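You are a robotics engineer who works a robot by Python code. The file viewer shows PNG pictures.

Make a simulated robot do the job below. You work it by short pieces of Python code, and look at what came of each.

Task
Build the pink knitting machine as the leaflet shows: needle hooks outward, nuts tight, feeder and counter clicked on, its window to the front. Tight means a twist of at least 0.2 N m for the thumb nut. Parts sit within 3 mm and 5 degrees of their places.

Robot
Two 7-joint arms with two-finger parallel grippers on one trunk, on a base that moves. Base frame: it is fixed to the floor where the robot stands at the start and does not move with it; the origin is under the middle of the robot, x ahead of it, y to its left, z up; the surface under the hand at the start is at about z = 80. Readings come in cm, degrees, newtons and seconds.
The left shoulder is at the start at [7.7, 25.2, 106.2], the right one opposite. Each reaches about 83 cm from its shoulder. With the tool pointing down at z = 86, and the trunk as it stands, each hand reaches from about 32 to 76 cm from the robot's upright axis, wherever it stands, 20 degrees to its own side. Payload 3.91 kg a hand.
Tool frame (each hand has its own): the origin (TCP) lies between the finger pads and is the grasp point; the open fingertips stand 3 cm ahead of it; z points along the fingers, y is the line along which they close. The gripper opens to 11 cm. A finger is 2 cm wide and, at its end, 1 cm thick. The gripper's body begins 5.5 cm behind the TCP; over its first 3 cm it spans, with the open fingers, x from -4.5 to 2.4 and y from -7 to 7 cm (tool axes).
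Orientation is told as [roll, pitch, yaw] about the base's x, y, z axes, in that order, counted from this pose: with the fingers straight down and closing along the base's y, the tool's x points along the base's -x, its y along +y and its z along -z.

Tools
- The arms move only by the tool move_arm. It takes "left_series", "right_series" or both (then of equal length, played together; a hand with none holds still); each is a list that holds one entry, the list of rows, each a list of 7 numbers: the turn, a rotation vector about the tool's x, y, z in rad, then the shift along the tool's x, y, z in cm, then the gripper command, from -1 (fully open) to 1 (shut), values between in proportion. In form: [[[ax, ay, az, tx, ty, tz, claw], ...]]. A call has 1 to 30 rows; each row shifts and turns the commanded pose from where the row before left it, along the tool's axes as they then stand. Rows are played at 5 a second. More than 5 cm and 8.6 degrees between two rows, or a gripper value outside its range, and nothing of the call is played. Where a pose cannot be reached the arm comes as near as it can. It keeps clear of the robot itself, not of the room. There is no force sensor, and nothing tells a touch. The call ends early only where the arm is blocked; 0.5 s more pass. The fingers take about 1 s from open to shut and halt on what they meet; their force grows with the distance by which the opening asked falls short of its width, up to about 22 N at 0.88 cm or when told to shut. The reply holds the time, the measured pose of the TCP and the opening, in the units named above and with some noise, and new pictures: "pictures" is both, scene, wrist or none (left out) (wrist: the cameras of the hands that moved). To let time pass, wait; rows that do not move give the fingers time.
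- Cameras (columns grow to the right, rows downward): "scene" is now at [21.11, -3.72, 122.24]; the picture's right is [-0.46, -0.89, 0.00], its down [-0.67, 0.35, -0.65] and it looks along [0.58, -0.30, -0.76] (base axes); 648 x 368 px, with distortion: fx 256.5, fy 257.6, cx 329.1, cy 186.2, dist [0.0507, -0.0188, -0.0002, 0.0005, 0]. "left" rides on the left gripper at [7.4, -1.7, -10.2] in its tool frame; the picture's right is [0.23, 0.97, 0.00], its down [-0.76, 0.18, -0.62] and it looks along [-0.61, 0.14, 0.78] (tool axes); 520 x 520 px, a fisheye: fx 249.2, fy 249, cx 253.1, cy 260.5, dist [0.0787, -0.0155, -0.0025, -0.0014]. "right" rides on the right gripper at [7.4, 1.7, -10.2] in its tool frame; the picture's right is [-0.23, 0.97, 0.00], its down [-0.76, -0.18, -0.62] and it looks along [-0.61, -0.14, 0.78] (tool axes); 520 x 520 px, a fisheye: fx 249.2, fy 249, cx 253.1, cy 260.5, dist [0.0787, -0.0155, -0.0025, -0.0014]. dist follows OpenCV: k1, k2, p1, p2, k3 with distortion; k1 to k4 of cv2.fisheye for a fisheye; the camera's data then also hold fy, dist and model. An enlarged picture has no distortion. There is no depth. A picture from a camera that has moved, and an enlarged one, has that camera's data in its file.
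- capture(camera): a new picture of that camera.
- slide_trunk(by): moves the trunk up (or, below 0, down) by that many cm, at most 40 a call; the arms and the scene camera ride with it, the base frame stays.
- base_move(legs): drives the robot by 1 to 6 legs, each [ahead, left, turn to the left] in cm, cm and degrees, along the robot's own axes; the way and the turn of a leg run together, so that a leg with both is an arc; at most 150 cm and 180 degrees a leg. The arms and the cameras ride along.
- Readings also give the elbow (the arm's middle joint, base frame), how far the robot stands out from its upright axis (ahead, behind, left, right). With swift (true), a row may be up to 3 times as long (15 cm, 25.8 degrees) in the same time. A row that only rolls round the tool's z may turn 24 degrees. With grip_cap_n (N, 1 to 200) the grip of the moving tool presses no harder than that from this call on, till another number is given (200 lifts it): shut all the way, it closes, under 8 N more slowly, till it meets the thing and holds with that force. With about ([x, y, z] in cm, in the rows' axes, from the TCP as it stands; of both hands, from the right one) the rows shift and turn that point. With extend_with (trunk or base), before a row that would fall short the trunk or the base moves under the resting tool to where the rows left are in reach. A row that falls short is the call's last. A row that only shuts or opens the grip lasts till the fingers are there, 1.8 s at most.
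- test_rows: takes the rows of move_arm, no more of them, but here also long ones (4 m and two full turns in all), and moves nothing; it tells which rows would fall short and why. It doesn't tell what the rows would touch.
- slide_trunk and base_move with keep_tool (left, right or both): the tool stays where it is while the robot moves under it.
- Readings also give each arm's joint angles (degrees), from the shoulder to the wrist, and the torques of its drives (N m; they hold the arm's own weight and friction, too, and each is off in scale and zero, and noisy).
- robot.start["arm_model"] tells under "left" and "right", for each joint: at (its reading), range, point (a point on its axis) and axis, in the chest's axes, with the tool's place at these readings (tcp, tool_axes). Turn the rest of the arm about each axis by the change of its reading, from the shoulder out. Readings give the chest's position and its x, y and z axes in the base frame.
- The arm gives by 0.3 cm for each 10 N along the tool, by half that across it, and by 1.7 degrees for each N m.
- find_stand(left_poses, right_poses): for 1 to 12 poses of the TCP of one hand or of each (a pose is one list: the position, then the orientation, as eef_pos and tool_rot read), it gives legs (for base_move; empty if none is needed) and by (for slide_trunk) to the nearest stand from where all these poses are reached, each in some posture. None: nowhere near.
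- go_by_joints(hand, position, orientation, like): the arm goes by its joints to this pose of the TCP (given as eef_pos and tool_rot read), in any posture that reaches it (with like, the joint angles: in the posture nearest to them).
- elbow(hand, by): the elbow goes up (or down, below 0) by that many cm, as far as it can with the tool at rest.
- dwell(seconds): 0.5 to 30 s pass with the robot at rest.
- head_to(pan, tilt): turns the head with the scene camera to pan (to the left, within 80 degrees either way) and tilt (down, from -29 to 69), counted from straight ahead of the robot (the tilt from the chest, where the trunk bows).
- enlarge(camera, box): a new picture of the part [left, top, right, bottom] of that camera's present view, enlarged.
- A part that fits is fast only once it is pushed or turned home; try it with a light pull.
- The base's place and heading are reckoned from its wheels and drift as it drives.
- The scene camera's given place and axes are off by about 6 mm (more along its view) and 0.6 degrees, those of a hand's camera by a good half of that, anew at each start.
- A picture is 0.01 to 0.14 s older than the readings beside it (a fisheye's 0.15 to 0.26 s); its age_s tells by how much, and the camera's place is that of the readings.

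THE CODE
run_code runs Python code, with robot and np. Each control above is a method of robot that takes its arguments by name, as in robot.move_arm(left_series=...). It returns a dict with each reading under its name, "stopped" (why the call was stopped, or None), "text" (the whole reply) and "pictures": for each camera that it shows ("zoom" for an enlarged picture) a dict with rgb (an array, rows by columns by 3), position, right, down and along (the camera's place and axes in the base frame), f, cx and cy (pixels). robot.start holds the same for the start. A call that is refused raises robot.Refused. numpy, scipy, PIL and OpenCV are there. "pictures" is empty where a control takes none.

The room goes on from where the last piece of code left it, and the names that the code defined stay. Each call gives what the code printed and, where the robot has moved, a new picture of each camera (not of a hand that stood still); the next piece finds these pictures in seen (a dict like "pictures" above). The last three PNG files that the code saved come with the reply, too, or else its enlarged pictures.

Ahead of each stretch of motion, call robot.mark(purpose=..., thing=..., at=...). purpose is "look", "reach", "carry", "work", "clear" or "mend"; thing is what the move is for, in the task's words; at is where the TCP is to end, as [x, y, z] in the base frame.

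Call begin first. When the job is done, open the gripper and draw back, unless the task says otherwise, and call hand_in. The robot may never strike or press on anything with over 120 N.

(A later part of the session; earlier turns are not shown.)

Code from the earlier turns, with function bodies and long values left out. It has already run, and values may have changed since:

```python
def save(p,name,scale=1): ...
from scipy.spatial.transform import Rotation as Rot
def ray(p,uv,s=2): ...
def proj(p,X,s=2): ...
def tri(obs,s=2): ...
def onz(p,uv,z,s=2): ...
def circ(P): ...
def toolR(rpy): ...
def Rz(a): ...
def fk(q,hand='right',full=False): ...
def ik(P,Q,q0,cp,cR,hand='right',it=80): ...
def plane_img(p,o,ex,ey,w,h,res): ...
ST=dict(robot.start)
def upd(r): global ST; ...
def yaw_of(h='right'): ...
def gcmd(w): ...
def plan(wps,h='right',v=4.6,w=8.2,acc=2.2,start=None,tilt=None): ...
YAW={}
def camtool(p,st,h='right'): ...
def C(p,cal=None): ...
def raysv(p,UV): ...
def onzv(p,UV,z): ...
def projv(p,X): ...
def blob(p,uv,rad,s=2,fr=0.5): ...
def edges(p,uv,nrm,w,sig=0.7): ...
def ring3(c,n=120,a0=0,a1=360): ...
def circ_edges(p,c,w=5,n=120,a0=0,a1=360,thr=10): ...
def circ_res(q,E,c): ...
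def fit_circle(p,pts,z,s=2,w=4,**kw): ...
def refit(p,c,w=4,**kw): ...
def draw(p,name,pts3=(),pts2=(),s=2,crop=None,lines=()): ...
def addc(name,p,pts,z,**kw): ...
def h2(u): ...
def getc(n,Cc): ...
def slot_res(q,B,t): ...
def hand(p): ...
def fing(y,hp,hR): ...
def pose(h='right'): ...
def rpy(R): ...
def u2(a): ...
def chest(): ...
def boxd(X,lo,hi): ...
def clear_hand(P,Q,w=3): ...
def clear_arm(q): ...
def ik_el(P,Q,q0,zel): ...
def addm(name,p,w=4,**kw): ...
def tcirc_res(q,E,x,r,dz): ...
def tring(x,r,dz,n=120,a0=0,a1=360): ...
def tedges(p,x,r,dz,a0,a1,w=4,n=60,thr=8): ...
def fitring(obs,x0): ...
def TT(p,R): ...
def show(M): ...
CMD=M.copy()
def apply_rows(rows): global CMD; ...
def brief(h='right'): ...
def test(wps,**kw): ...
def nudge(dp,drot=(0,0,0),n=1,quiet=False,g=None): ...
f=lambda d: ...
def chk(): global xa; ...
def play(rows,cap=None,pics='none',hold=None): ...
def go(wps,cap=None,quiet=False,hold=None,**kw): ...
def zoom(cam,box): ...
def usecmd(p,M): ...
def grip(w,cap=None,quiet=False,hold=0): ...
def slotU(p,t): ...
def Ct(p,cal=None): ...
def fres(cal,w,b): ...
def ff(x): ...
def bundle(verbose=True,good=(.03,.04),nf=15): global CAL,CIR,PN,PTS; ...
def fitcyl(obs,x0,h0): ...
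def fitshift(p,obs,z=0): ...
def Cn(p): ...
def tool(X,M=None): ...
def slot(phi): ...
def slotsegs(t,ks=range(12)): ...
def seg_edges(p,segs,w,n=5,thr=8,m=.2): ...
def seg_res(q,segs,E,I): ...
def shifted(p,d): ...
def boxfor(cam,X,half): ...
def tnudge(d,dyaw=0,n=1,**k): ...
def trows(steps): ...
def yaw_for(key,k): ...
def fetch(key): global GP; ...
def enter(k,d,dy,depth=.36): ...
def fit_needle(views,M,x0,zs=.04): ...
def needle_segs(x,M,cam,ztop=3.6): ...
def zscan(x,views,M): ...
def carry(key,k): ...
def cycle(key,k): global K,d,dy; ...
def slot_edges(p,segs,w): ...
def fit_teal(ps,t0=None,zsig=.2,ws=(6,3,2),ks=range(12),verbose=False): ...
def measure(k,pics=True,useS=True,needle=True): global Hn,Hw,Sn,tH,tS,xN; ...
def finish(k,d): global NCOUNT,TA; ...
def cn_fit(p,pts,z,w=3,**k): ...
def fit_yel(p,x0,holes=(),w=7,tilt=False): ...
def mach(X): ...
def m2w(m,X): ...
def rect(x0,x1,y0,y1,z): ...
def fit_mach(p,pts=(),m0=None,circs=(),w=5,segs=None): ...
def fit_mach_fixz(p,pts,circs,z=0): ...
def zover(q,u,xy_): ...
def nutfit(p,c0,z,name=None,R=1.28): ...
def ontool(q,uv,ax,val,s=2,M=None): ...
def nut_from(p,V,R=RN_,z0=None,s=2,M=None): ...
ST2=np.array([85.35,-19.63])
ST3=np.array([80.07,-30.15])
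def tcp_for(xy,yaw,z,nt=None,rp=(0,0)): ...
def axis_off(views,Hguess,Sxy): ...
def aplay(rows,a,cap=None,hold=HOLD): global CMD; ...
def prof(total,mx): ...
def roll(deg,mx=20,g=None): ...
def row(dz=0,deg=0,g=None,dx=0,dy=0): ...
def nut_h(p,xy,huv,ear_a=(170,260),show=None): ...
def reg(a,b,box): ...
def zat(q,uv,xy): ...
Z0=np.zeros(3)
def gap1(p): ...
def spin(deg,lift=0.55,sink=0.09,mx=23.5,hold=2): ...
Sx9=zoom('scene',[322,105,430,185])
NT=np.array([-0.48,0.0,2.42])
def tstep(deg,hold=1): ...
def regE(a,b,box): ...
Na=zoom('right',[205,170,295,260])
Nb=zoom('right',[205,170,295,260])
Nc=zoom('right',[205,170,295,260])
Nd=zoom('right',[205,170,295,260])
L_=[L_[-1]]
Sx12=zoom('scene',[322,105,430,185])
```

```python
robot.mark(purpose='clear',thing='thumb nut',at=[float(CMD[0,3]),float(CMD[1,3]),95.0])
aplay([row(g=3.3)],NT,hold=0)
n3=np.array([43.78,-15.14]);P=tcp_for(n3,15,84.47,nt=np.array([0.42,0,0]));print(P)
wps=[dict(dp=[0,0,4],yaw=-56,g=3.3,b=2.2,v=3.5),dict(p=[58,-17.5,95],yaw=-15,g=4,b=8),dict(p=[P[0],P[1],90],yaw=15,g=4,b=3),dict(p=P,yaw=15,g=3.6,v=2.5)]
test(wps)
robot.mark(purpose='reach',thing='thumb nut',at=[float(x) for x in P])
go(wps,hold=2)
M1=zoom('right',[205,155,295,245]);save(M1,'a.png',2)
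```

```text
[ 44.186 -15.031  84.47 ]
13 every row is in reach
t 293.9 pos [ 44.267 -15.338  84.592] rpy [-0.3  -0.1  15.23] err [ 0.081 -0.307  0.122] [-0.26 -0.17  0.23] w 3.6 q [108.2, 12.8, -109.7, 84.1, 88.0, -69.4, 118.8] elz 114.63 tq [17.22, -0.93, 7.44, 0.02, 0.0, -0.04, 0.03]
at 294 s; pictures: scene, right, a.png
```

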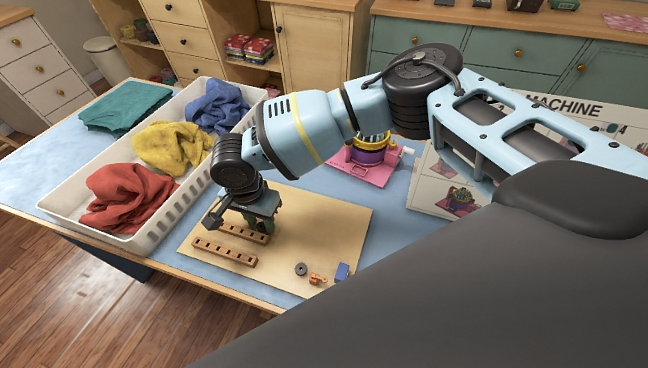

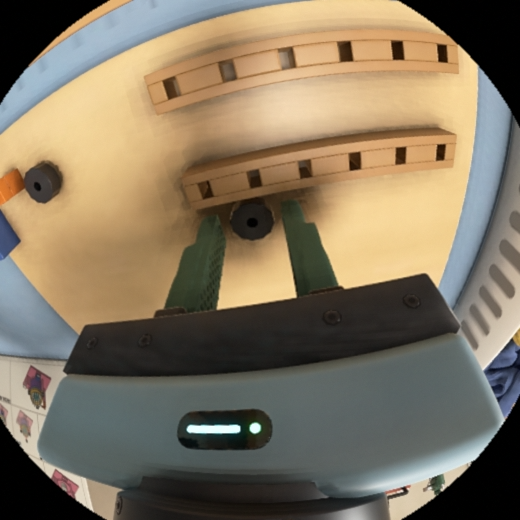

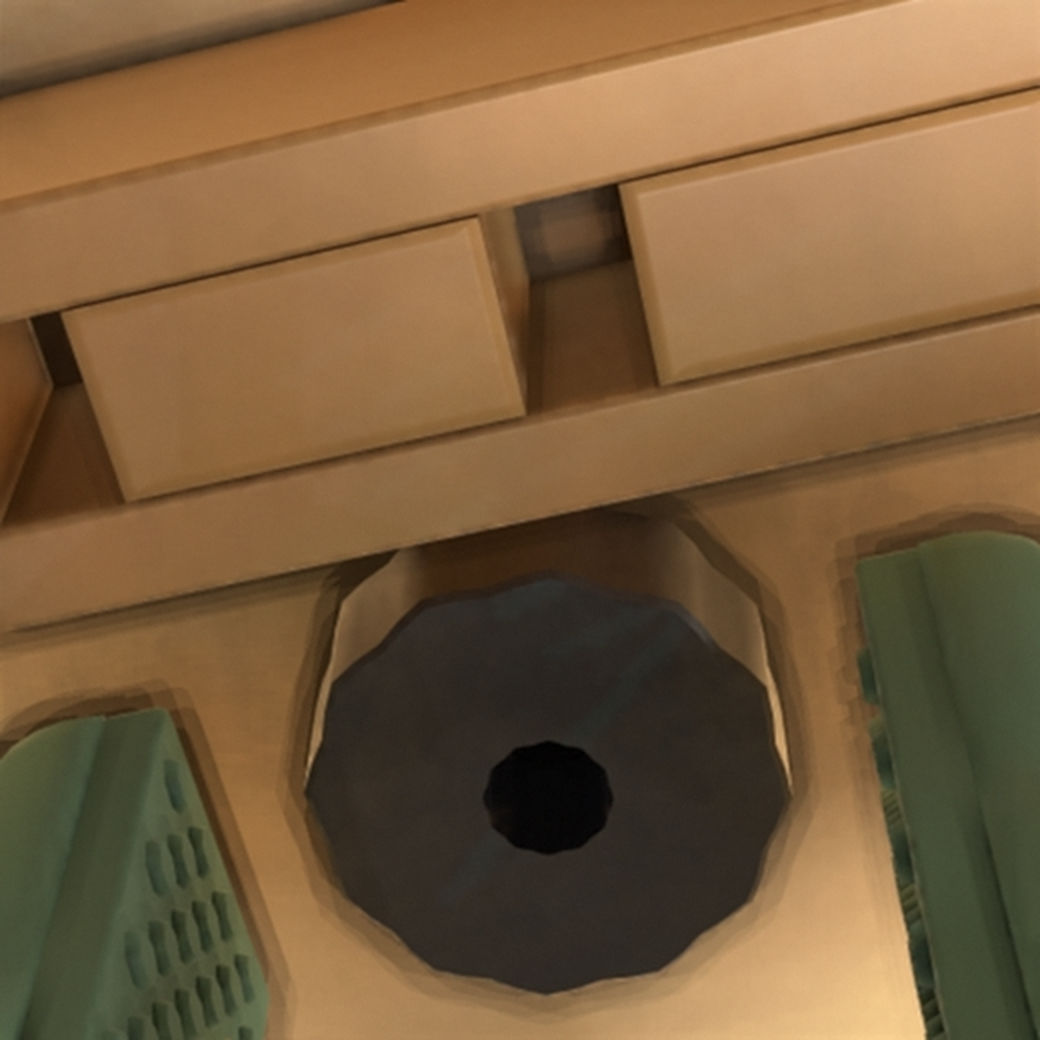

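```python
c,ph,e=nut_from(M1,[(792,795),(767,685),(680,602),(553,572),(427,601),(334,680),(306,794),(346,897),(435,968),(547,994),(660,970),(753,902)],R=1.3);print(c,ph,e,tool(c))
print(ontool(C(M1),(548,797),2,2.4))
q0=np.array(ST['right_joint angles'])
for name,xy in (('st2',ST2),('st3',ST3)):
    for zel in (112,115,118,121,124):
        out=[]
        for yaw in (33,90):
            q_,err,el=ik_el(np.r_[xy,92.0],toolR([0,0,yaw]),np.array([116,42,-108,72,97,-75,84-yaw]),zel);out.append((round(clear_arm(q_),1),round(el[2],1),q_.round(0).tolist()))
        print(name,zel,out)
```

```text
[ 44.009 -14.994  81.813] 1.4833054945110298 0.8447176294068443 [0.161 0.081 2.657]
[0.292 0.101 2.4  ]
st2 112 [(2.4, np.float64(112.0), [98.0, 31.0, -65.0, 35.0, 68.0, -90.0, 30.0]), (2.4, np.float64(112.0), [98.0, 31.0, -65.0, 35.0, 68.0, -90.0, -27.0])]
st2 115 [(3.1, np.float64(115.0), [107.0, 32.0, -94.0, 35.0, 93.0, -82.0, 32.0]), (3.1, np.float64(115.0), [107.0, 32.0, -94.0, 35.0, 93.0, -82.0, -25.0])]
st2 118 [(4.4, np.float64(118.0), [115.0, 30.0, -124.0, 35.0, 119.0, -74.0, 29.0]), (4.4, np.float64(118.0), [115.0, 30.0, -124.0, 35.0, 119.0, -74.0, -28.0])]
st2 121 [(5.5, np.float64(119.9), [120.0, 25.0, -147.0, 35.0, 141.0, -69.0, 25.0]), (5.5, np.float64(119.9), [120.0, 25.0, -147.0, 35.0, 141.0, -69.0, -32.0])]
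st2 124 [(5.5, np.float64(120.0), [121.0, 25.0, -147.0, 36.0, 141.0, -69.0, 25.0]), (5.5, np.float64(120.0), [121.0, 25.0, -147.0, 36.0, 141.0, -69.0, -32.0])]
st3 112 [(0.1, np.float64(112.0), [92.0, 58.0, -72.0, 84.0, 79.0, -89.0, 53.0]), (0.1, np.float64(112.0), [92.0, 58.0, -72.0, 84.0, 79.0, -89.0, -4.0])]
st3 115 [(0.3, np.float64(115.0), [103.0, 59.0, -89.0, 84.0, 86.0, -83.0, 53.0]), (0.3, np.float64(115.0), [103.0, 59.0, -89.0, 84.0, 86.0, -83.0, -4.0])]
st3 118 [(0.8, np.float64(118.0), [114.0, 58.0, -105.0, 84.0, 93.0, -77.0, 53.0]), (0.8, np.float64(118.0), [114.0, 58.0, -105.0, 84.0, 93.0, -77.0, -3.0])]
st3 121 [(1.6, np.float64(121.0), [125.0, 56.0, -121.0, 84.0, 100.0, -70.0, 53.0]), (1.6, np.float64(121.0), [125.0, 56.0, -121.0, 84.0, 100.0, -70.0, -4.0])]
st3 124 [(2.4, np.float64(124.0), [133.0, 52.0, -136.0, 84.0, 108.0, -63.0, 51.0]), (2.4, np.float64(124.0), [133.0, 52.0, -136.0, 84.0, 108.0, -63.0, -6.0])]
at 294 s; pictures: none, as the robot has not moved
```

```python
grip(1.8,hold=1)
NT=np.array([0.29,0.0,2.42])
P=tcp_for(ST2,125,93.3);print(P)
wps=[dict(dp=[0,0,7],yaw=20,b=3.5),dict(p=[68,-17.5,98.5],yaw=85,b=10),dict(p=[P[0]-2.5,P[1],98],yaw=120,b=2.0),dict(p=P,yaw=125)]
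test(wps)
rows,k=plan(wps,'right',start=(CMD[:3,3].copy(),CMD[:3,:3].copy()));M=CMD.copy()
for r_ in rows:
    M=M@TT(r_[3:6],Rot.from_rotvec(r_[:3]).as_matrix());print(M[:3,3].round(1),end=' ')
```

```text
t 294.7 pos [ 44.267 -15.337  84.602] rpy [-0.29 -0.1  15.24] err [ 0.081 -0.305  0.132] [-0.25 -0.17  0.24] w 2.49 q [108.2, 12.8, -109.7, 84.1, 88.0, -69.4, 118.8] elz 114.63 tq [17.1, -0.44, 7.25, 0.01, -0.01, -0.01, 0.02] 
[ 85.184 -19.392  95.72 ]
16 every row is in reach
[ 44.2 -15.   85.9] [ 44.4 -15.   89.4] [ 46.7 -15.3  92.2] [ 49.7 -15.6  93.1] [ 52.7 -15.9  94. ] [ 55.7 -16.2  94.9] [ 58.7 -16.5  95.8] [ 61.7 -16.9  96.6] [ 64.8 -17.2  97.3] [ 67.9 -17.5  97.8] [ 71.2 -17.9  98.2] [ 74.5 -18.3  98.3] [ 77.9 -18.8  98.2] [ 81.3 -19.2  98. ] [ 84.2 -19.4  96.7] [ 85.2 -19.4  95.7]
at 295 s; pictures: scene, right
```

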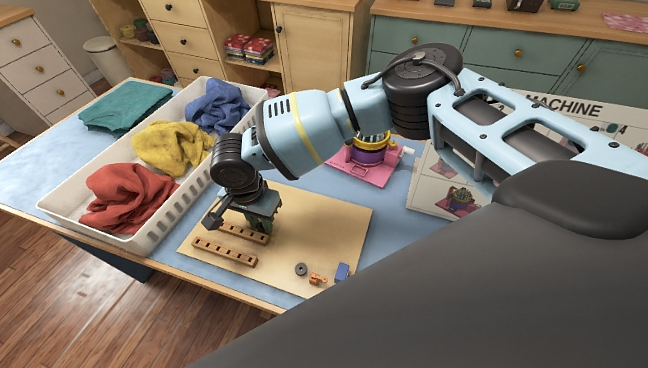

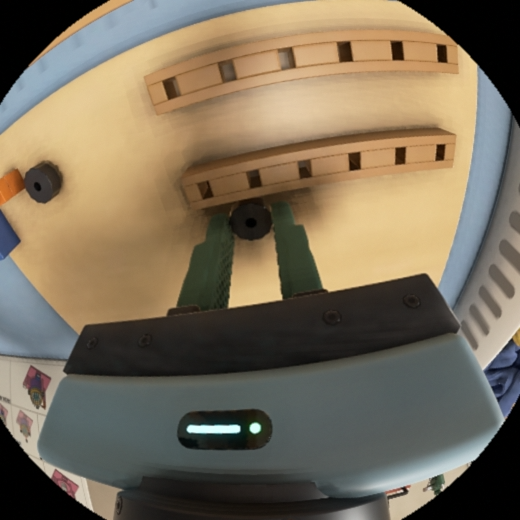

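```python
robot.mark(purpose='carry',thing='thumb nut',at=[float(x) for x in tcp_for(ST2,125,89.85)])
go(wps)
M2=zoom('right',[205,150,305,250]);save(M2,'a.png',2)
Sy=zoom('scene',[352,100,388,130]);save(Sy,'b.png',2)
print(clear_arm(np.array(ST['right_joint angles'])))
```

```text
t 298.6 pos [ 84.933 -19.343  95.811] rpy [ -0.01   0.37 125.01] err [-0.25   0.049  0.091] [-0.3  -0.22  0.01] w 2.49 q [111.7, 32.9, -98.5, 37.7, 96.4, -84.5, -59.0] elz 117.42 tq [19.42, 0.74, 4.6, -0.39, -0.03, -0.06, 0.06] 
5.475583092947137
at 299 s; pictures: scene, right, a.png, b.png
```

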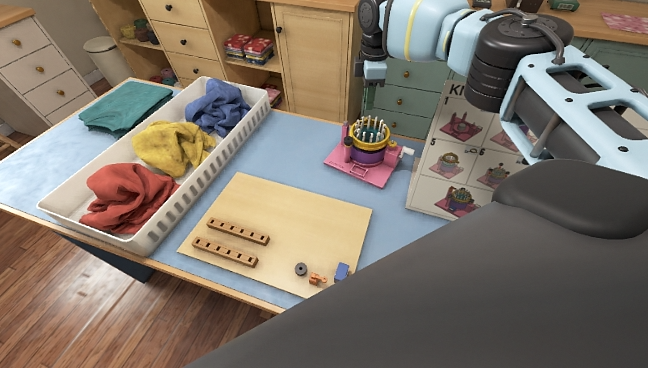

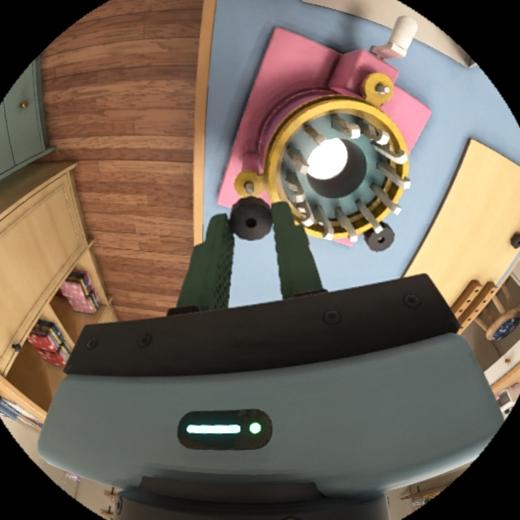

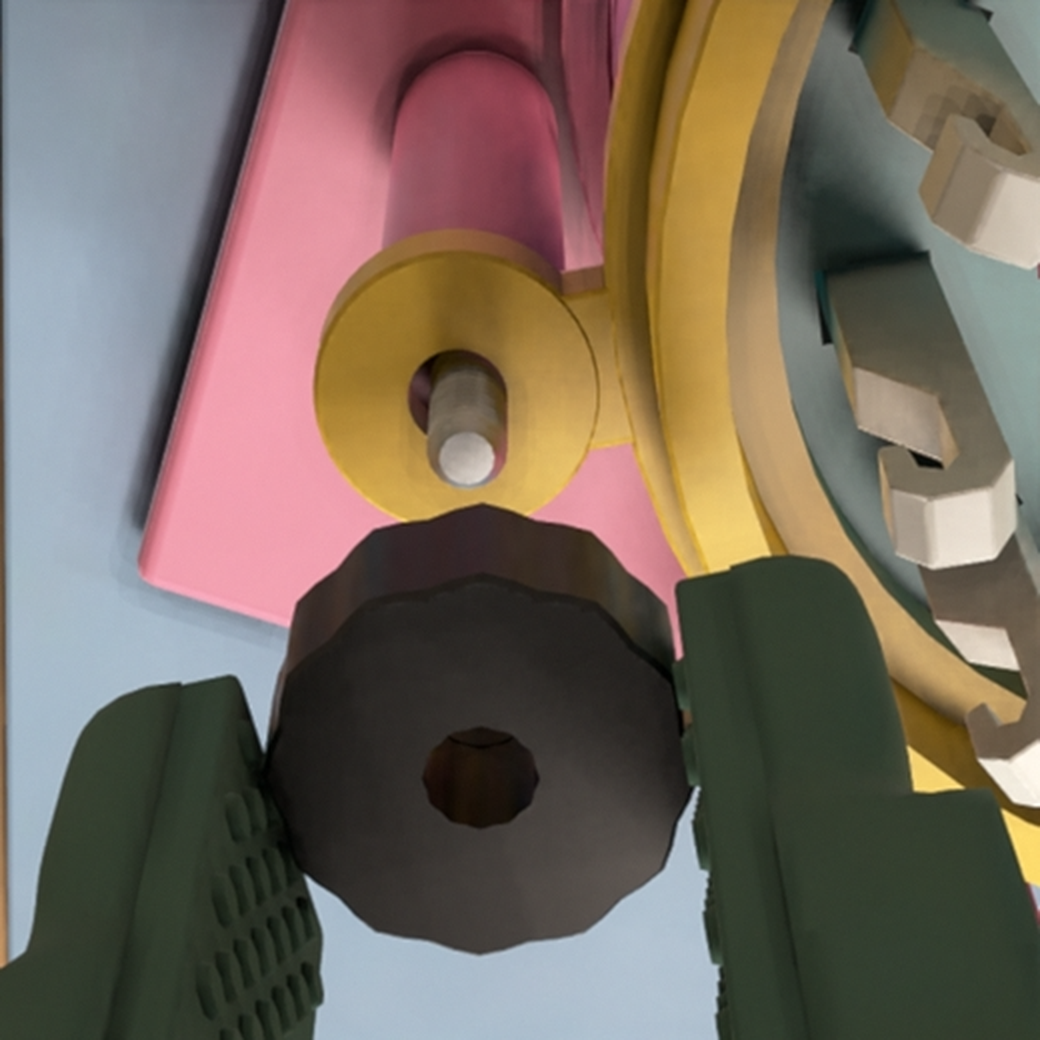

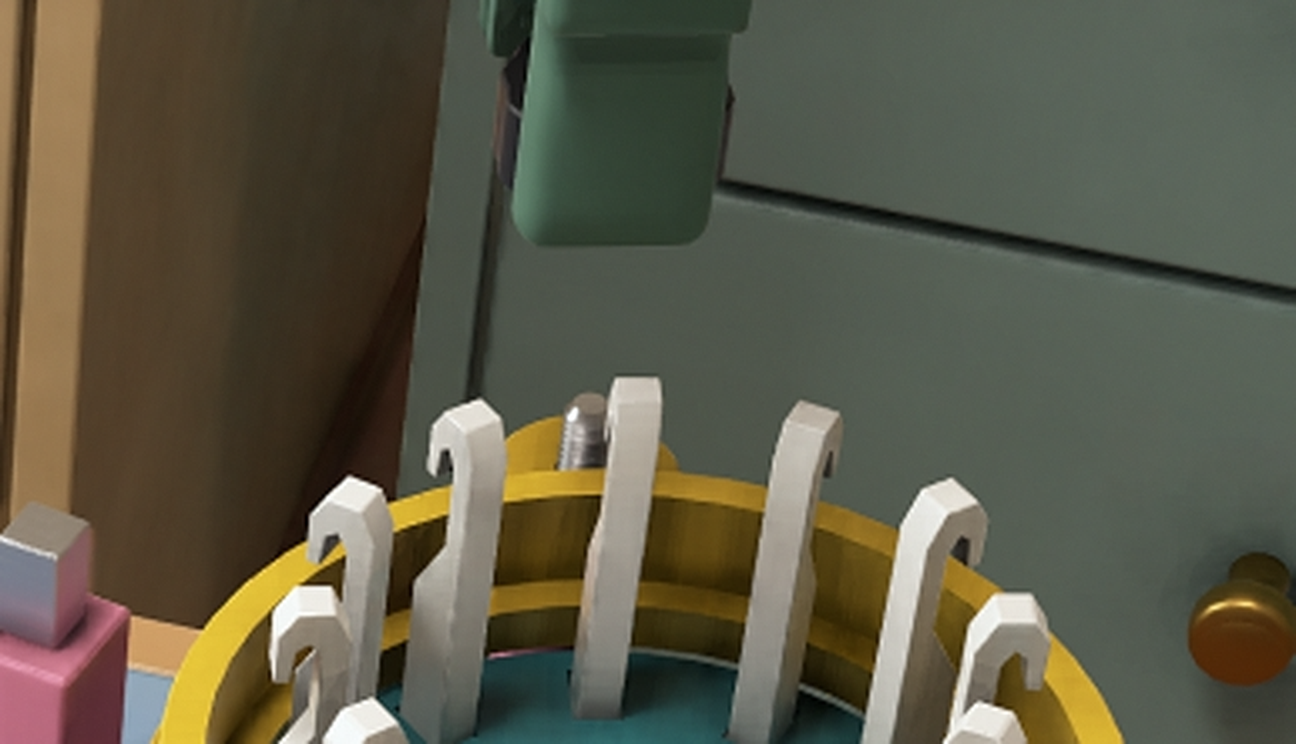

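```python
d=axis_off([(M2,(481,777),[(467,458),(473,250),(473,150)]),(Sy,(614.5,113),[(588,403),(582,455)])],None,ST2);print(d)
print(tool(onz(C(M2),(467,458),89.02)),ontool(C(M2),(481,777),2,2.42),onz(C(M2),(467,458),89.02)-onz(C(M2),(481,777),CMD[2,3]-2.42))
```

```text
right az 111.4 offsets [-0.125 -0.114 -0.135]
scene az 24.4 offsets [-0.134 -0.145]
[ 0.164 -0.079]
[ 0.45  -0.055  6.7  ] [0.271 0.028 2.42 ] [ 0.17  -0.099 -4.28 ]
at 299 s; pictures: none, as the robot has not moved
```

```python
NT=np.array([0.27,0.02,2.42])
go([dict(dp=[0.165,-0.085,-2.45],yaw=125)])
M3=zoom('right',[205,150,305,250]);save(M3,'a.png',2)
Sy=zoom('scene',[352,100,388,130]);save(Sy,'b.png',2)
```

```text
t 299.8 pos [ 85.072 -19.472  93.267] rpy [ -0.09   0.35 125.01] err [-0.276  0.006 -0.003] [-0.23 -0.27  0.02] w 2.49 q [108.9, 31.9, -97.8, 35.0, 96.0, -82.5, -60.5] elz 115.92 tq [19.49, 1.05, 4.46, -0.39, -0.01, -0.01, 0.01]
at 300 s; pictures: scene, right, a.png, b.png
```

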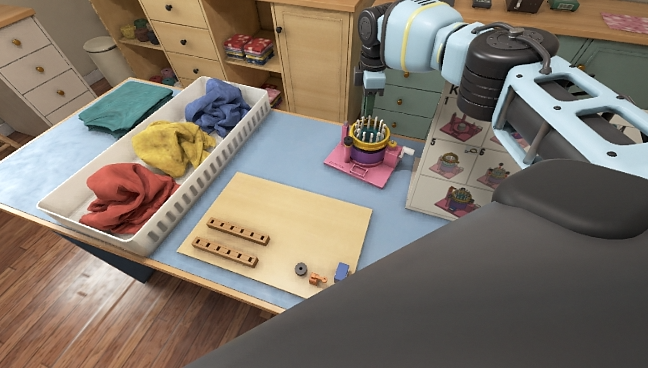

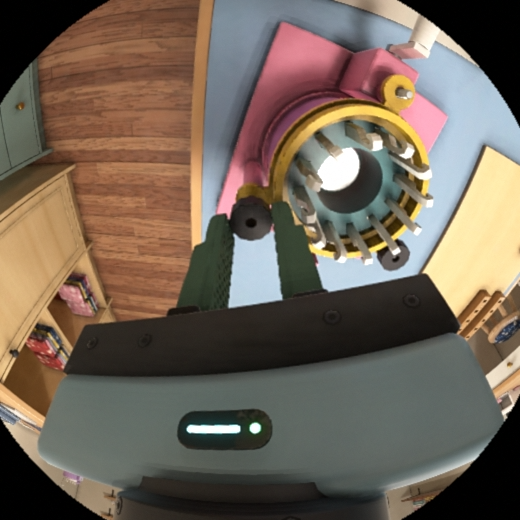

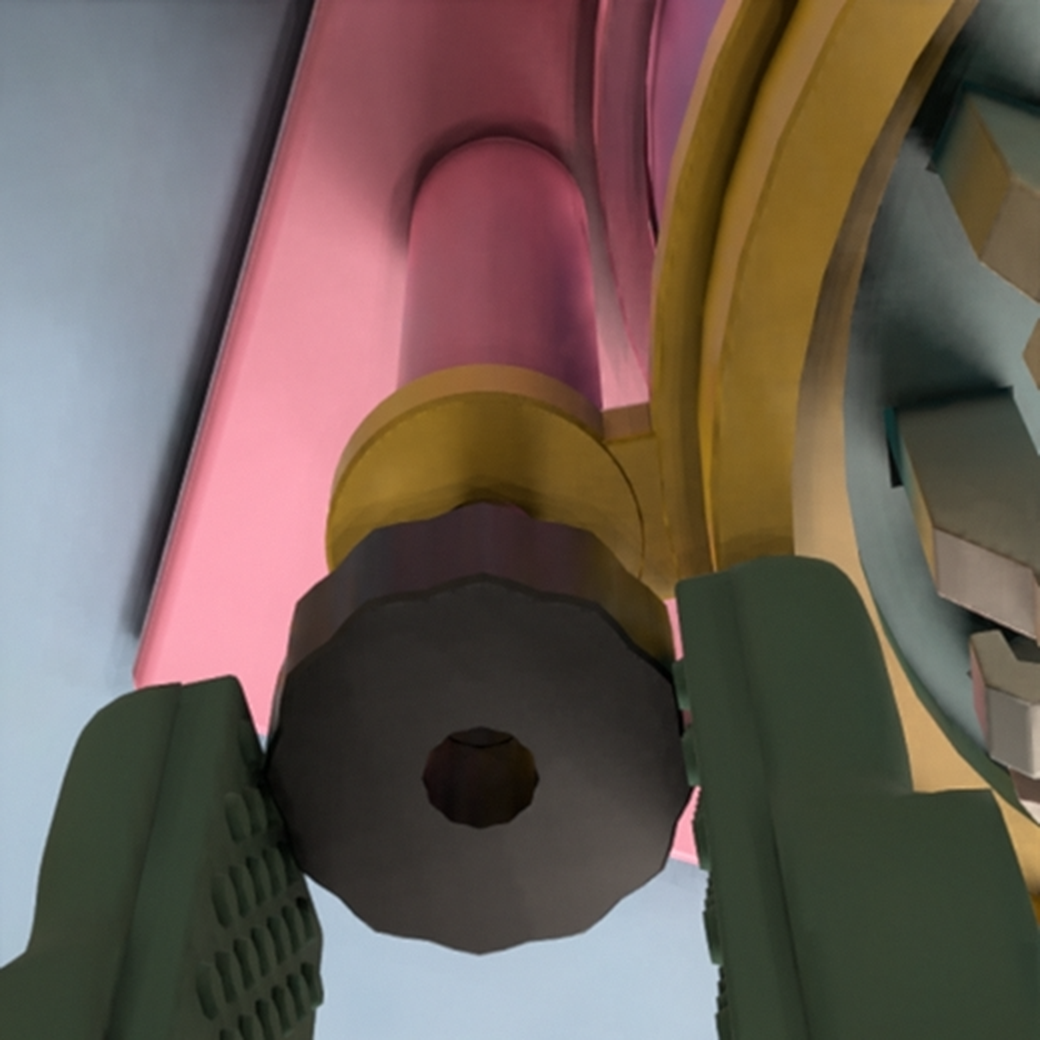

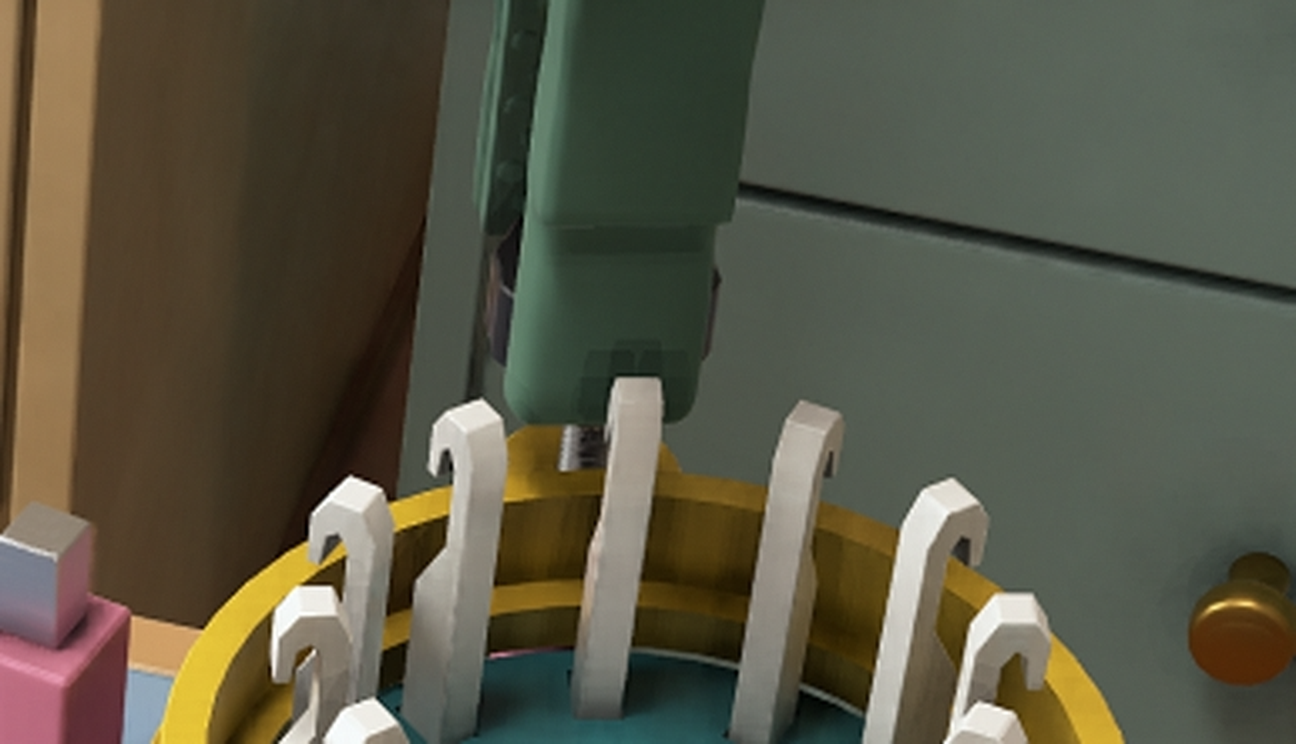

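```python
d=axis_off([(M3,(481,777),[(500.5,380),(498.5,240)]),(Sy,(602,297),[(588.5,403),(582.5,455)])],None,ST2);print(d)
```

```text
right az 111.4 offsets [0.127 0.115]
scene az 24.3 offsets [-0.008 -0.019]
[-0.105 -0.062]
at 300 s; pictures: none, as the robot has not moved
```

```python
go([dict(dp=[-0.09,-0.05,-0.25],yaw=125,stop=True),dict(dp=[0,0,-0.9],yaw=125,v=0.4)],hold=2)
M4=zoom('right',[205,150,305,250]);save(M4,'a.png',2)
Sy=zoom('scene',[352,100,388,130]);save(Sy,'b.png',2)
```

```text
t 300.9 pos [ 85.148 -19.513  92.257] rpy [ -0.09   0.34 125.04] err [-0.111  0.014  0.137] [-0.23 -0.27  0.04] w 2.49 q [107.8, 31.7, -97.5, 34.6, 95.7, -81.7, -60.5] elz 115.44 tq [17.5, 0.91, 3.78, -0.06, 0.03, 0.07, 0.08]
at 301 s; pictures: scene, right, a.png, b.png
```

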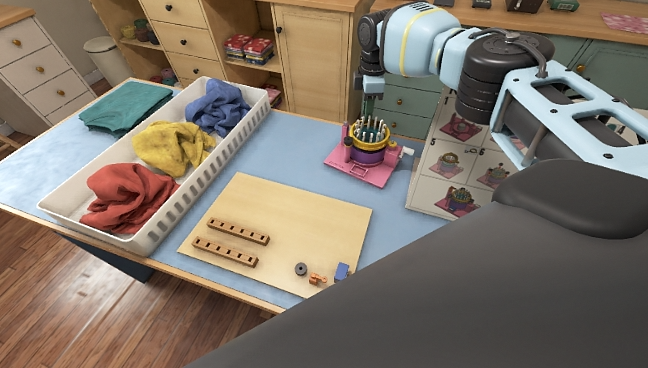

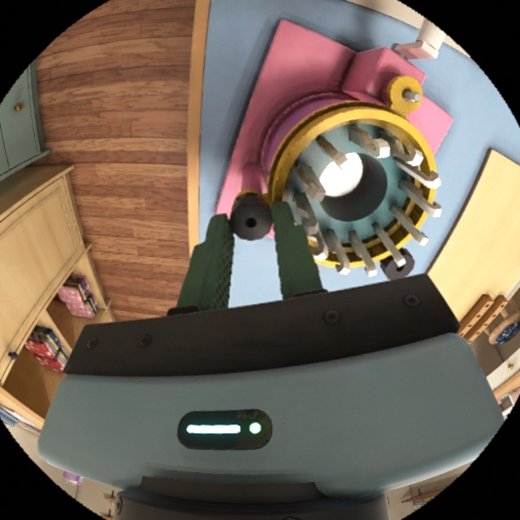

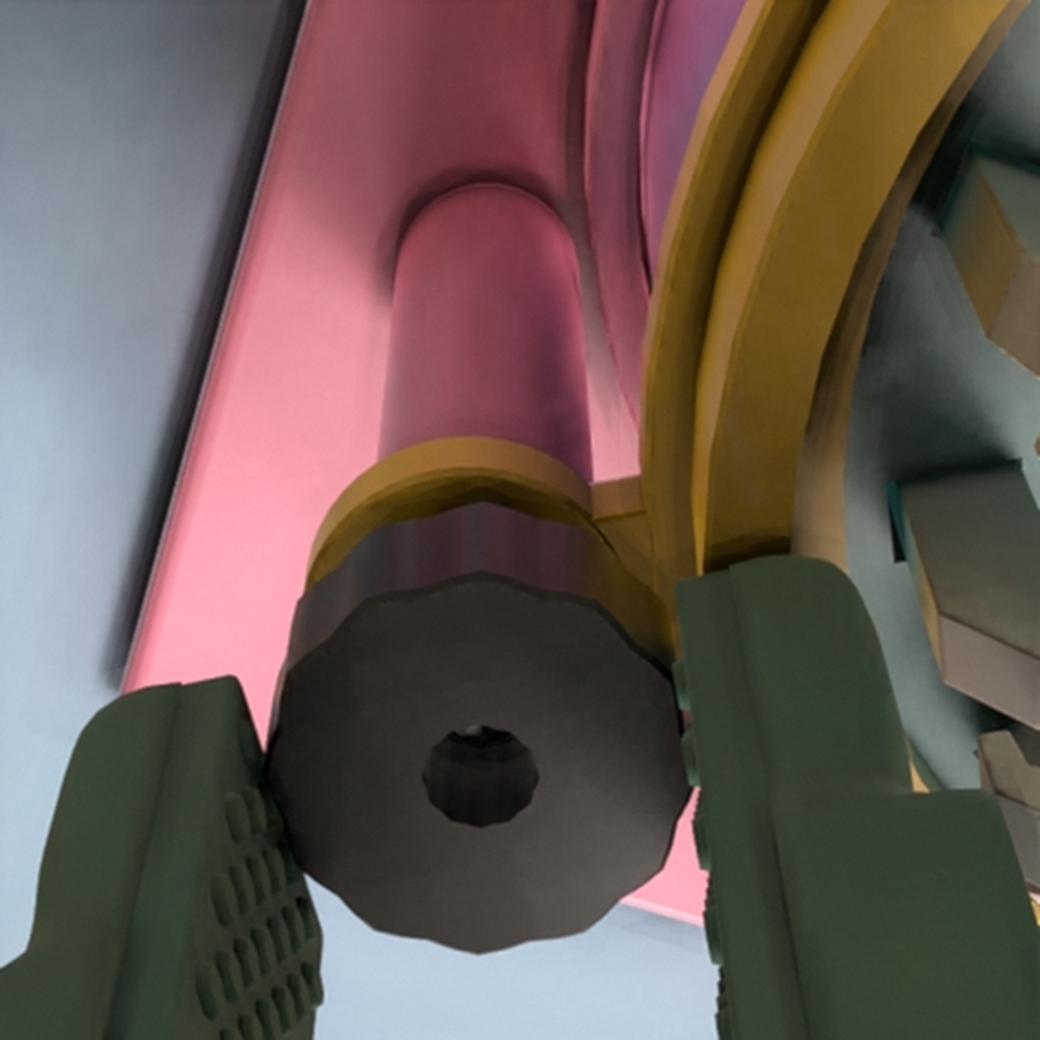

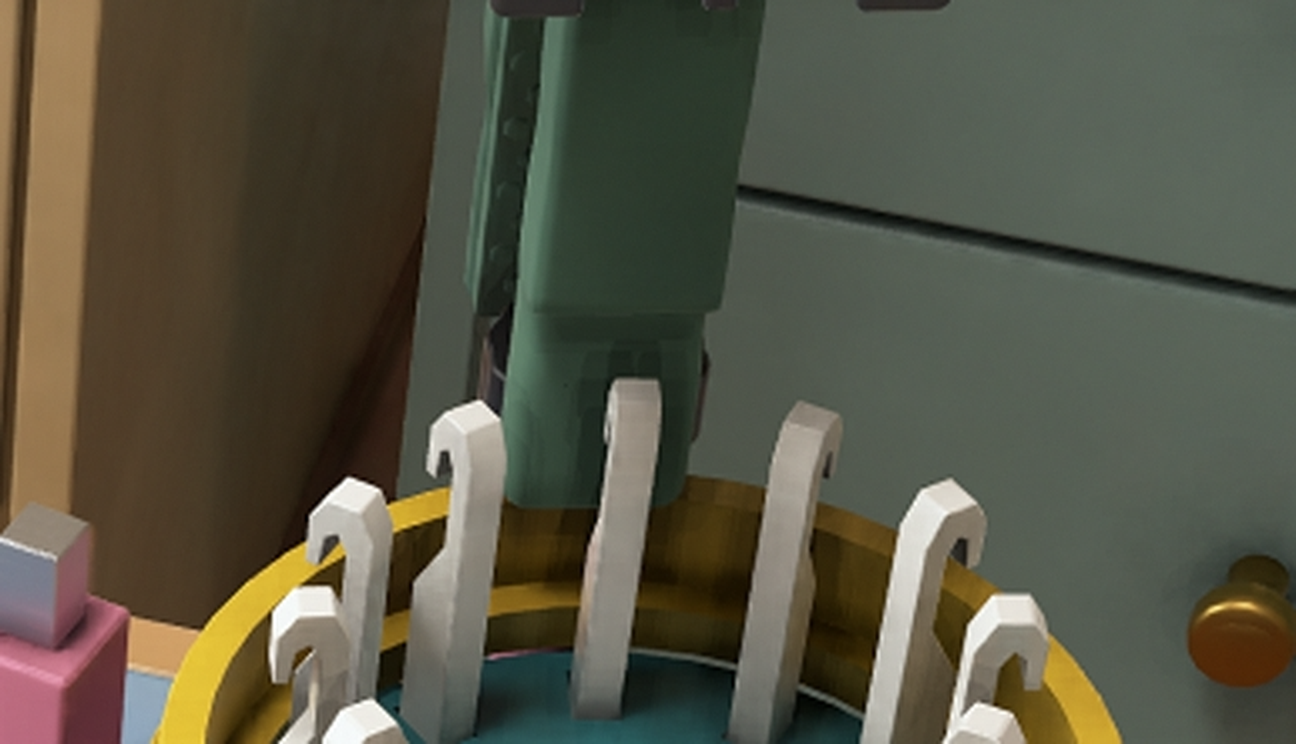

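```python
robot.mark(purpose='work',thing='thumb nut',at=[float(x) for x in CMD[:3,3]])
rr=roll(90,16)
rr[-2][5]=0.05;rr[-1][5]=0.05
rr=[row(deg=d) for d in (7,14,16,18,18,18,18,18,18,18,17,10)]
rr[3][5]=0.05;rr[4][5]=0.05;rr[7][5]=-0.08
aplay(rr,NT,hold=2);brief()
M5=zoom('right',[205,150,305,250]);save(M5,'a.png',2)
Sy=zoom('scene',[352,100,388,130]);save(Sy,'b.png',2)
```

```text
t 303.8 pos [ 85.577 -20.455  92.332] rpy [ -0.11  -0.07 -65.01] err [ 0.083 -0.441  0.232] [-0.11  0.08 -0.01] w 2.49 q [110.9, 32.8, -105.4, 36.8, 102.3, -79.6, 129.6] elz 116.31 tq [16.95, -1.44, 4.25, -0.65, 0.33, -0.42, 0.04]
at 304 s; pictures: scene, right, a.png, b.png
```

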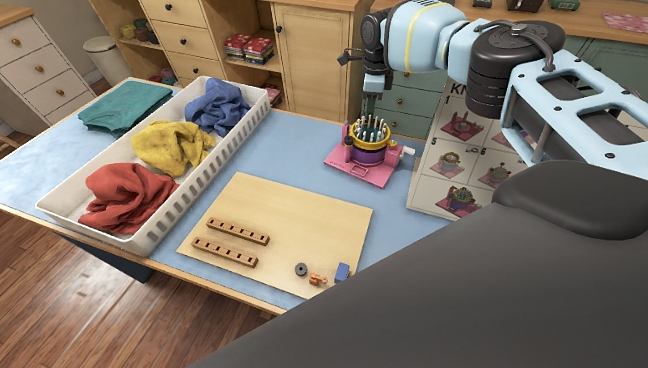

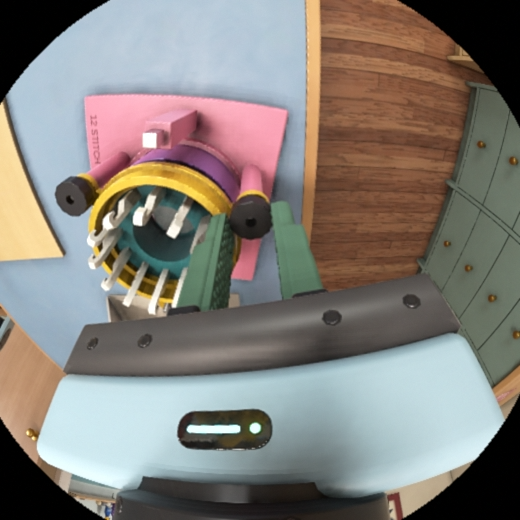

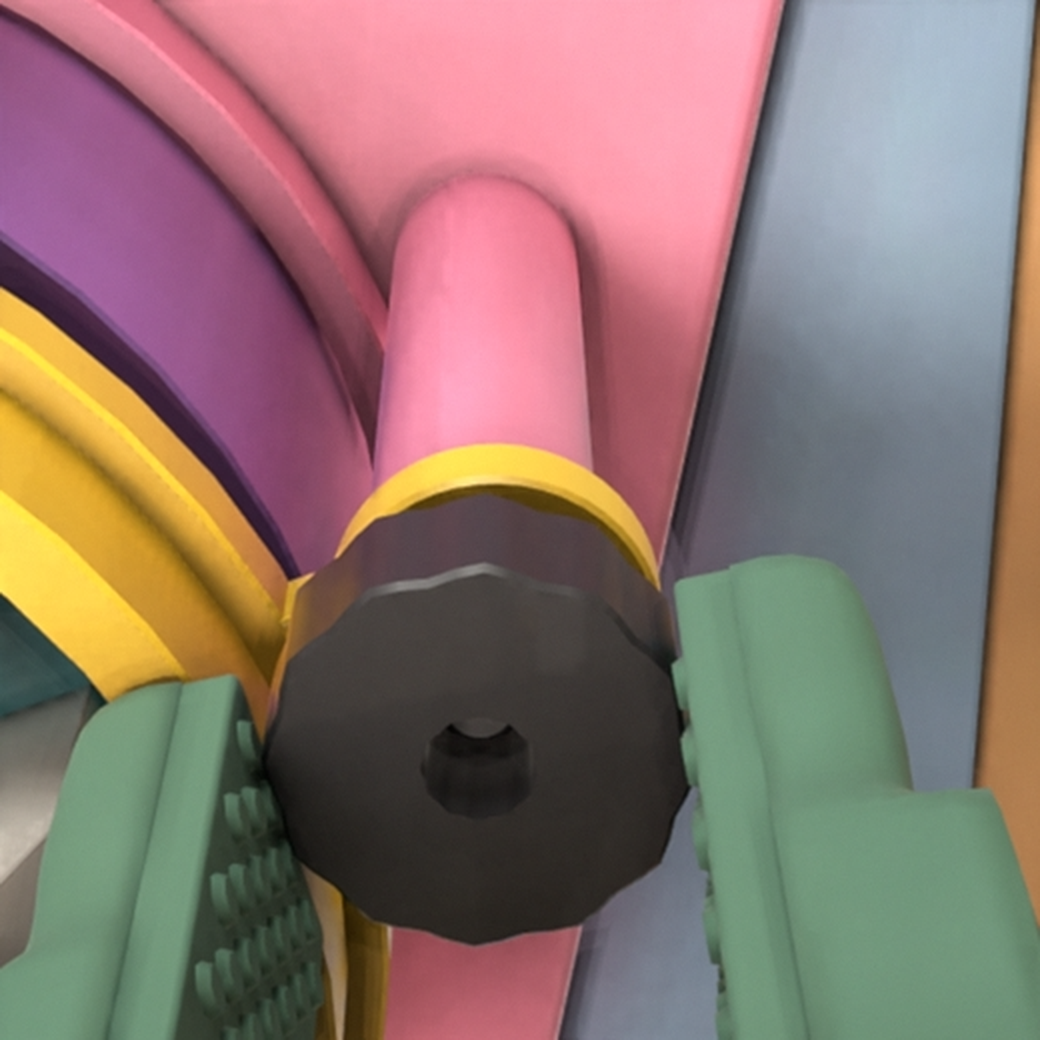

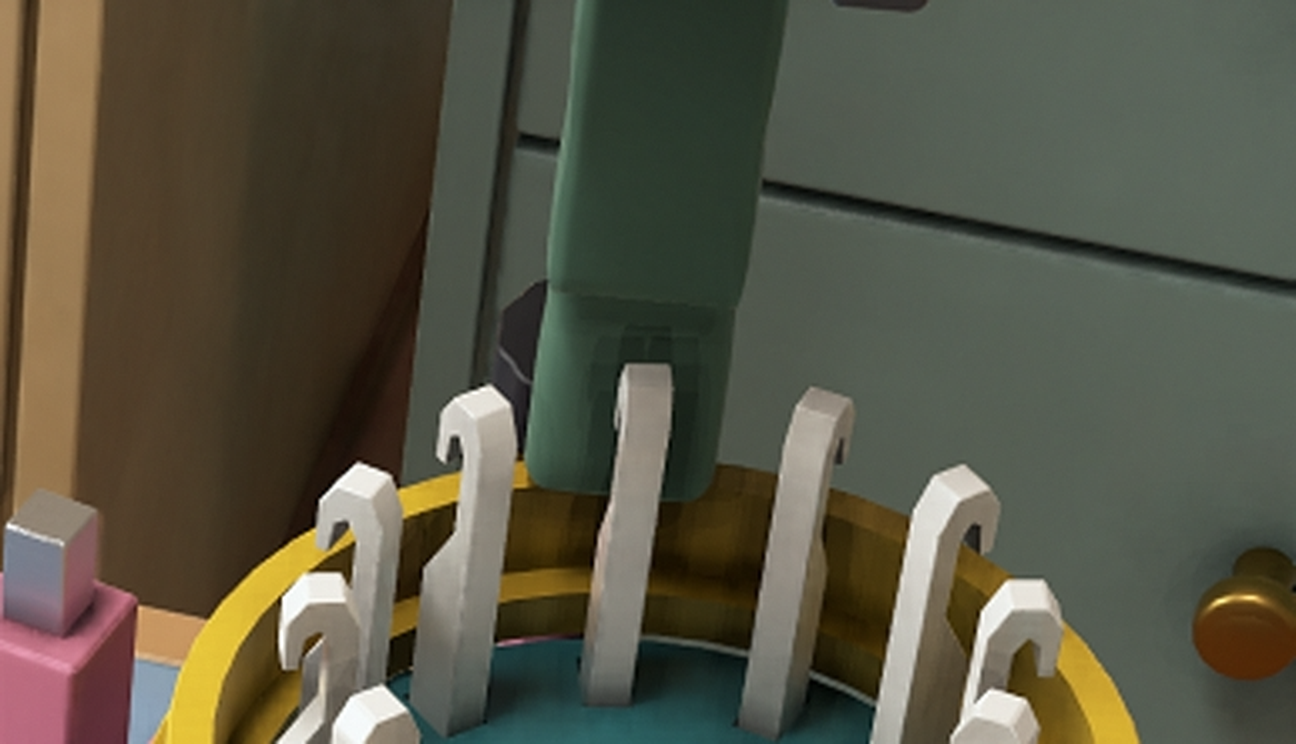

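```python
A2=(CMD[:3,3]+CMD[:3,:3]@NT)[:2];print(A2,CMD[2,3])
aplay([row(g=2.85),row(dz=-0.1),row(dz=-0.95,dx=NT[0]*.3),row(dx=NT[0]*.7,dy=NT[1])],Z0,hold=1);brief()
M6=zoom('right',[205,150,305,250]);save(M6,'a.png',2)
Sy=zoom('scene',[352,100,388,130]);save(Sy,'b.png',2)
```

```text
[ 85.397 -19.76 ] 92.1
t 305.2 pos [ 85.304 -20.008  93.281] rpy [ -0.09  -0.14 -65.09] err [-0.093 -0.247  0.131] [-0.16  0.02 -0.09] w 2.89 q [111.8, 32.9, -105.1, 37.5, 102.0, -80.5, 130.3] elz 116.55 tq [18.92, -0.53, 4.7, -1.15, 0.01, -0.08, -0.02]
at 305 s; pictures: scene, right, a.png, b.png
```

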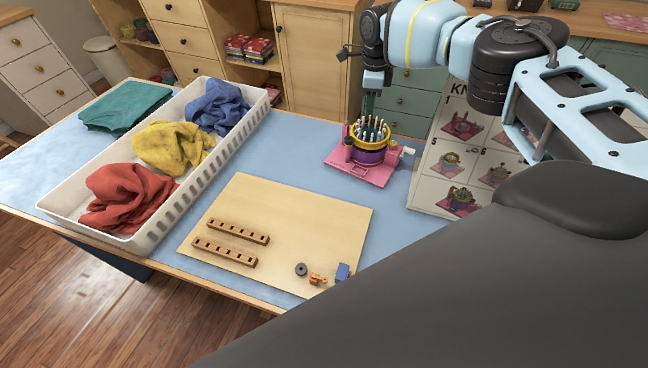

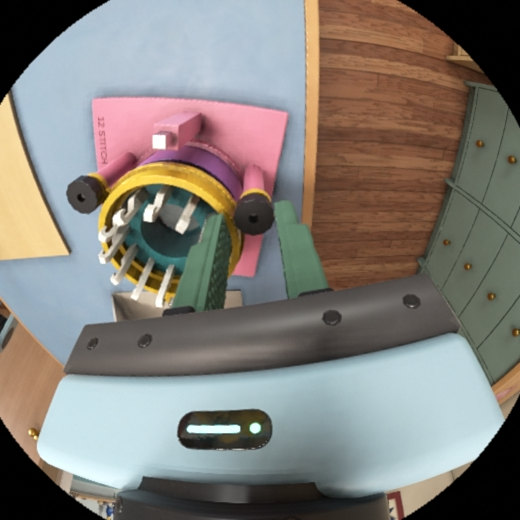

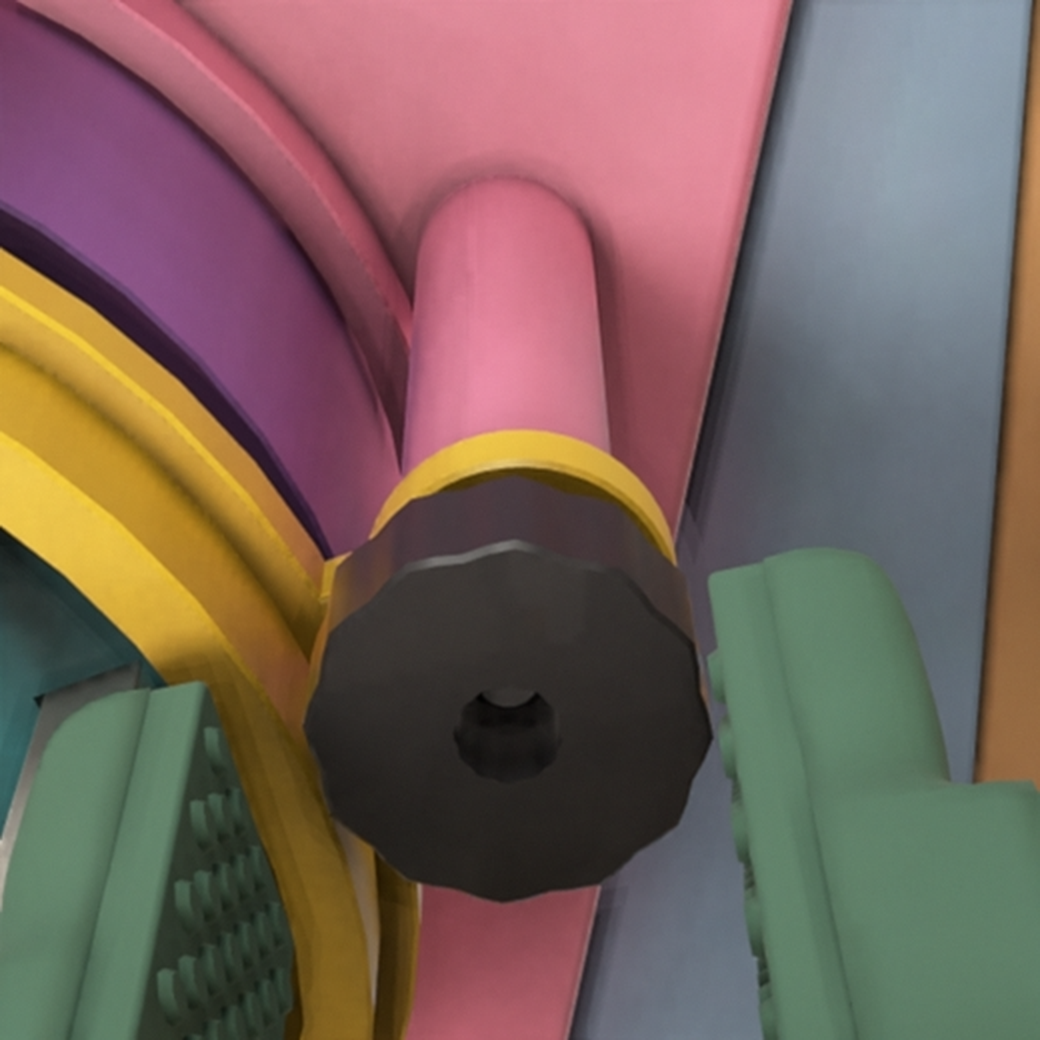

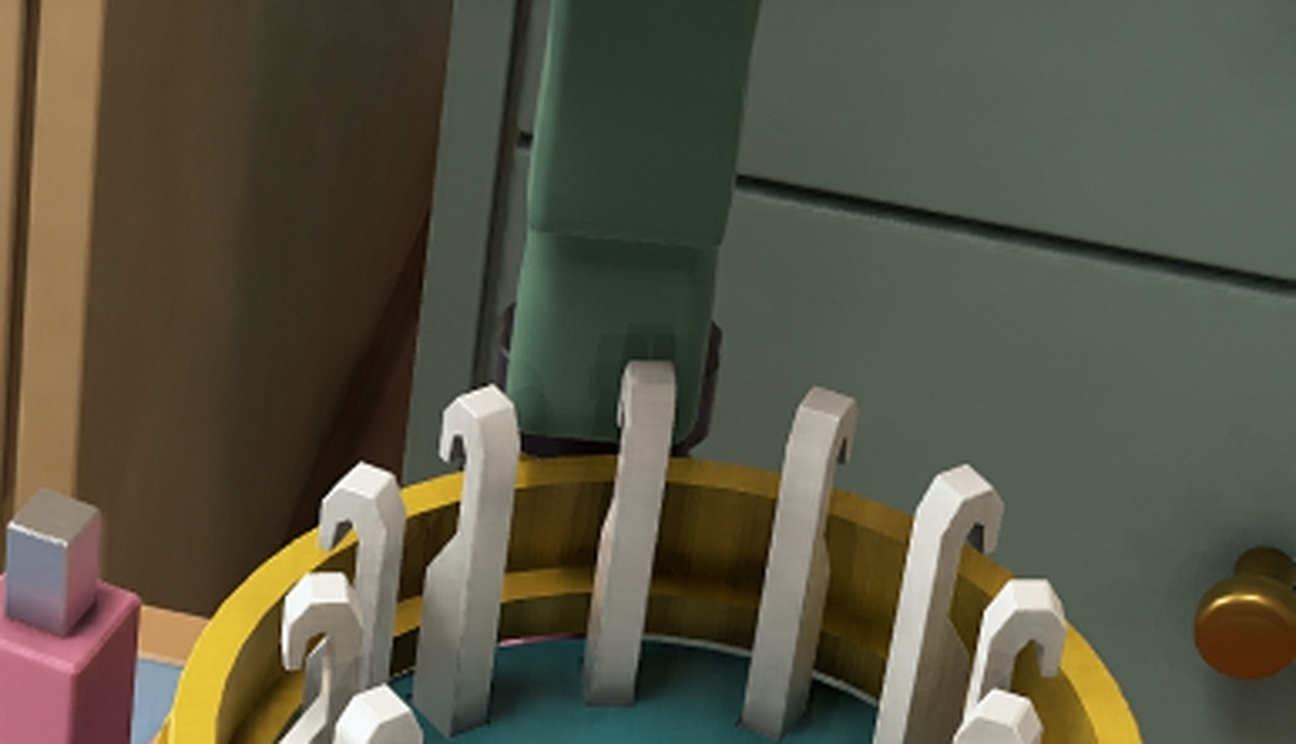

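```python
o=ontool(C(M6),(507,733),2,3.42);print(o)
rows=[row(g=0,dx=o[0]*.5,dy=o[1]*.5),row()]+roll(-295,23.5)+[row(dz=0.62)]+roll(330,23.5)
aplay(rows,Z0,hold=1);brief();A2s=CMD[:2,3].copy()
G2=[zoom('right',[205,160,295,250])];H2=[zoom('scene',[352,100,388,130])]
for i in range(2):
    spin(330,sink=0.075,hold=1);brief();G2.append(zoom('right',[205,160,295,250]));H2.append(zoom('scene',[352,100,388,130]))
save(np.hstack([g['rgb'][130:400,130:420] for g in G2]),'a.png',1.7)
save(np.hstack([g['rgb'][100:290,220:380] for g in H2]),'b.png',2.5)
```

```text
[-0.021  0.122  3.42 ]
t 313.3 pos [ 85.306 -20.157  92.778] rpy [  -0.09    0.03 -100.14] err [-0.151 -0.413  0.248] [ 0.05  0.09 -0.14] w 0.0 q [111.3, 32.0, -106.7, 35.5, 103.7, -79.5, 164.1] elz 116.25 tq [16.65, -0.69, 3.82, -1.09, -0.04, 0.29, -0.02] 
t 321.0 pos [ 85.331 -20.003  92.628] rpy [  -0.11    0.04 -100.01] err [-0.126 -0.259  0.173] [ 0.06  0.1  -0.01] w 0.0 q [111.4, 32.1, -106.5, 35.8, 103.6, -79.5, 164.2] elz 116.7 tq [17.59, 0.79, 3.78, -0.71, 0.01, -0.16, 0.06] 
t 328.5 pos [ 85.383 -20.046  92.606] rpy [   0.02    0.1  -100.19] err [-0.075 -0.302  0.226] [ 0.09 -0.04 -0.19] w 0.0 q [111.4, 32.1, -106.9, 35.7, 103.9, -79.4, 164.2] elz 116.51 tq [16.98, 0.65, 3.97, -0.85, -0.1, 0.39, 0.07]
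at 328 s; pictures: scene, right, a.png, b.png
```

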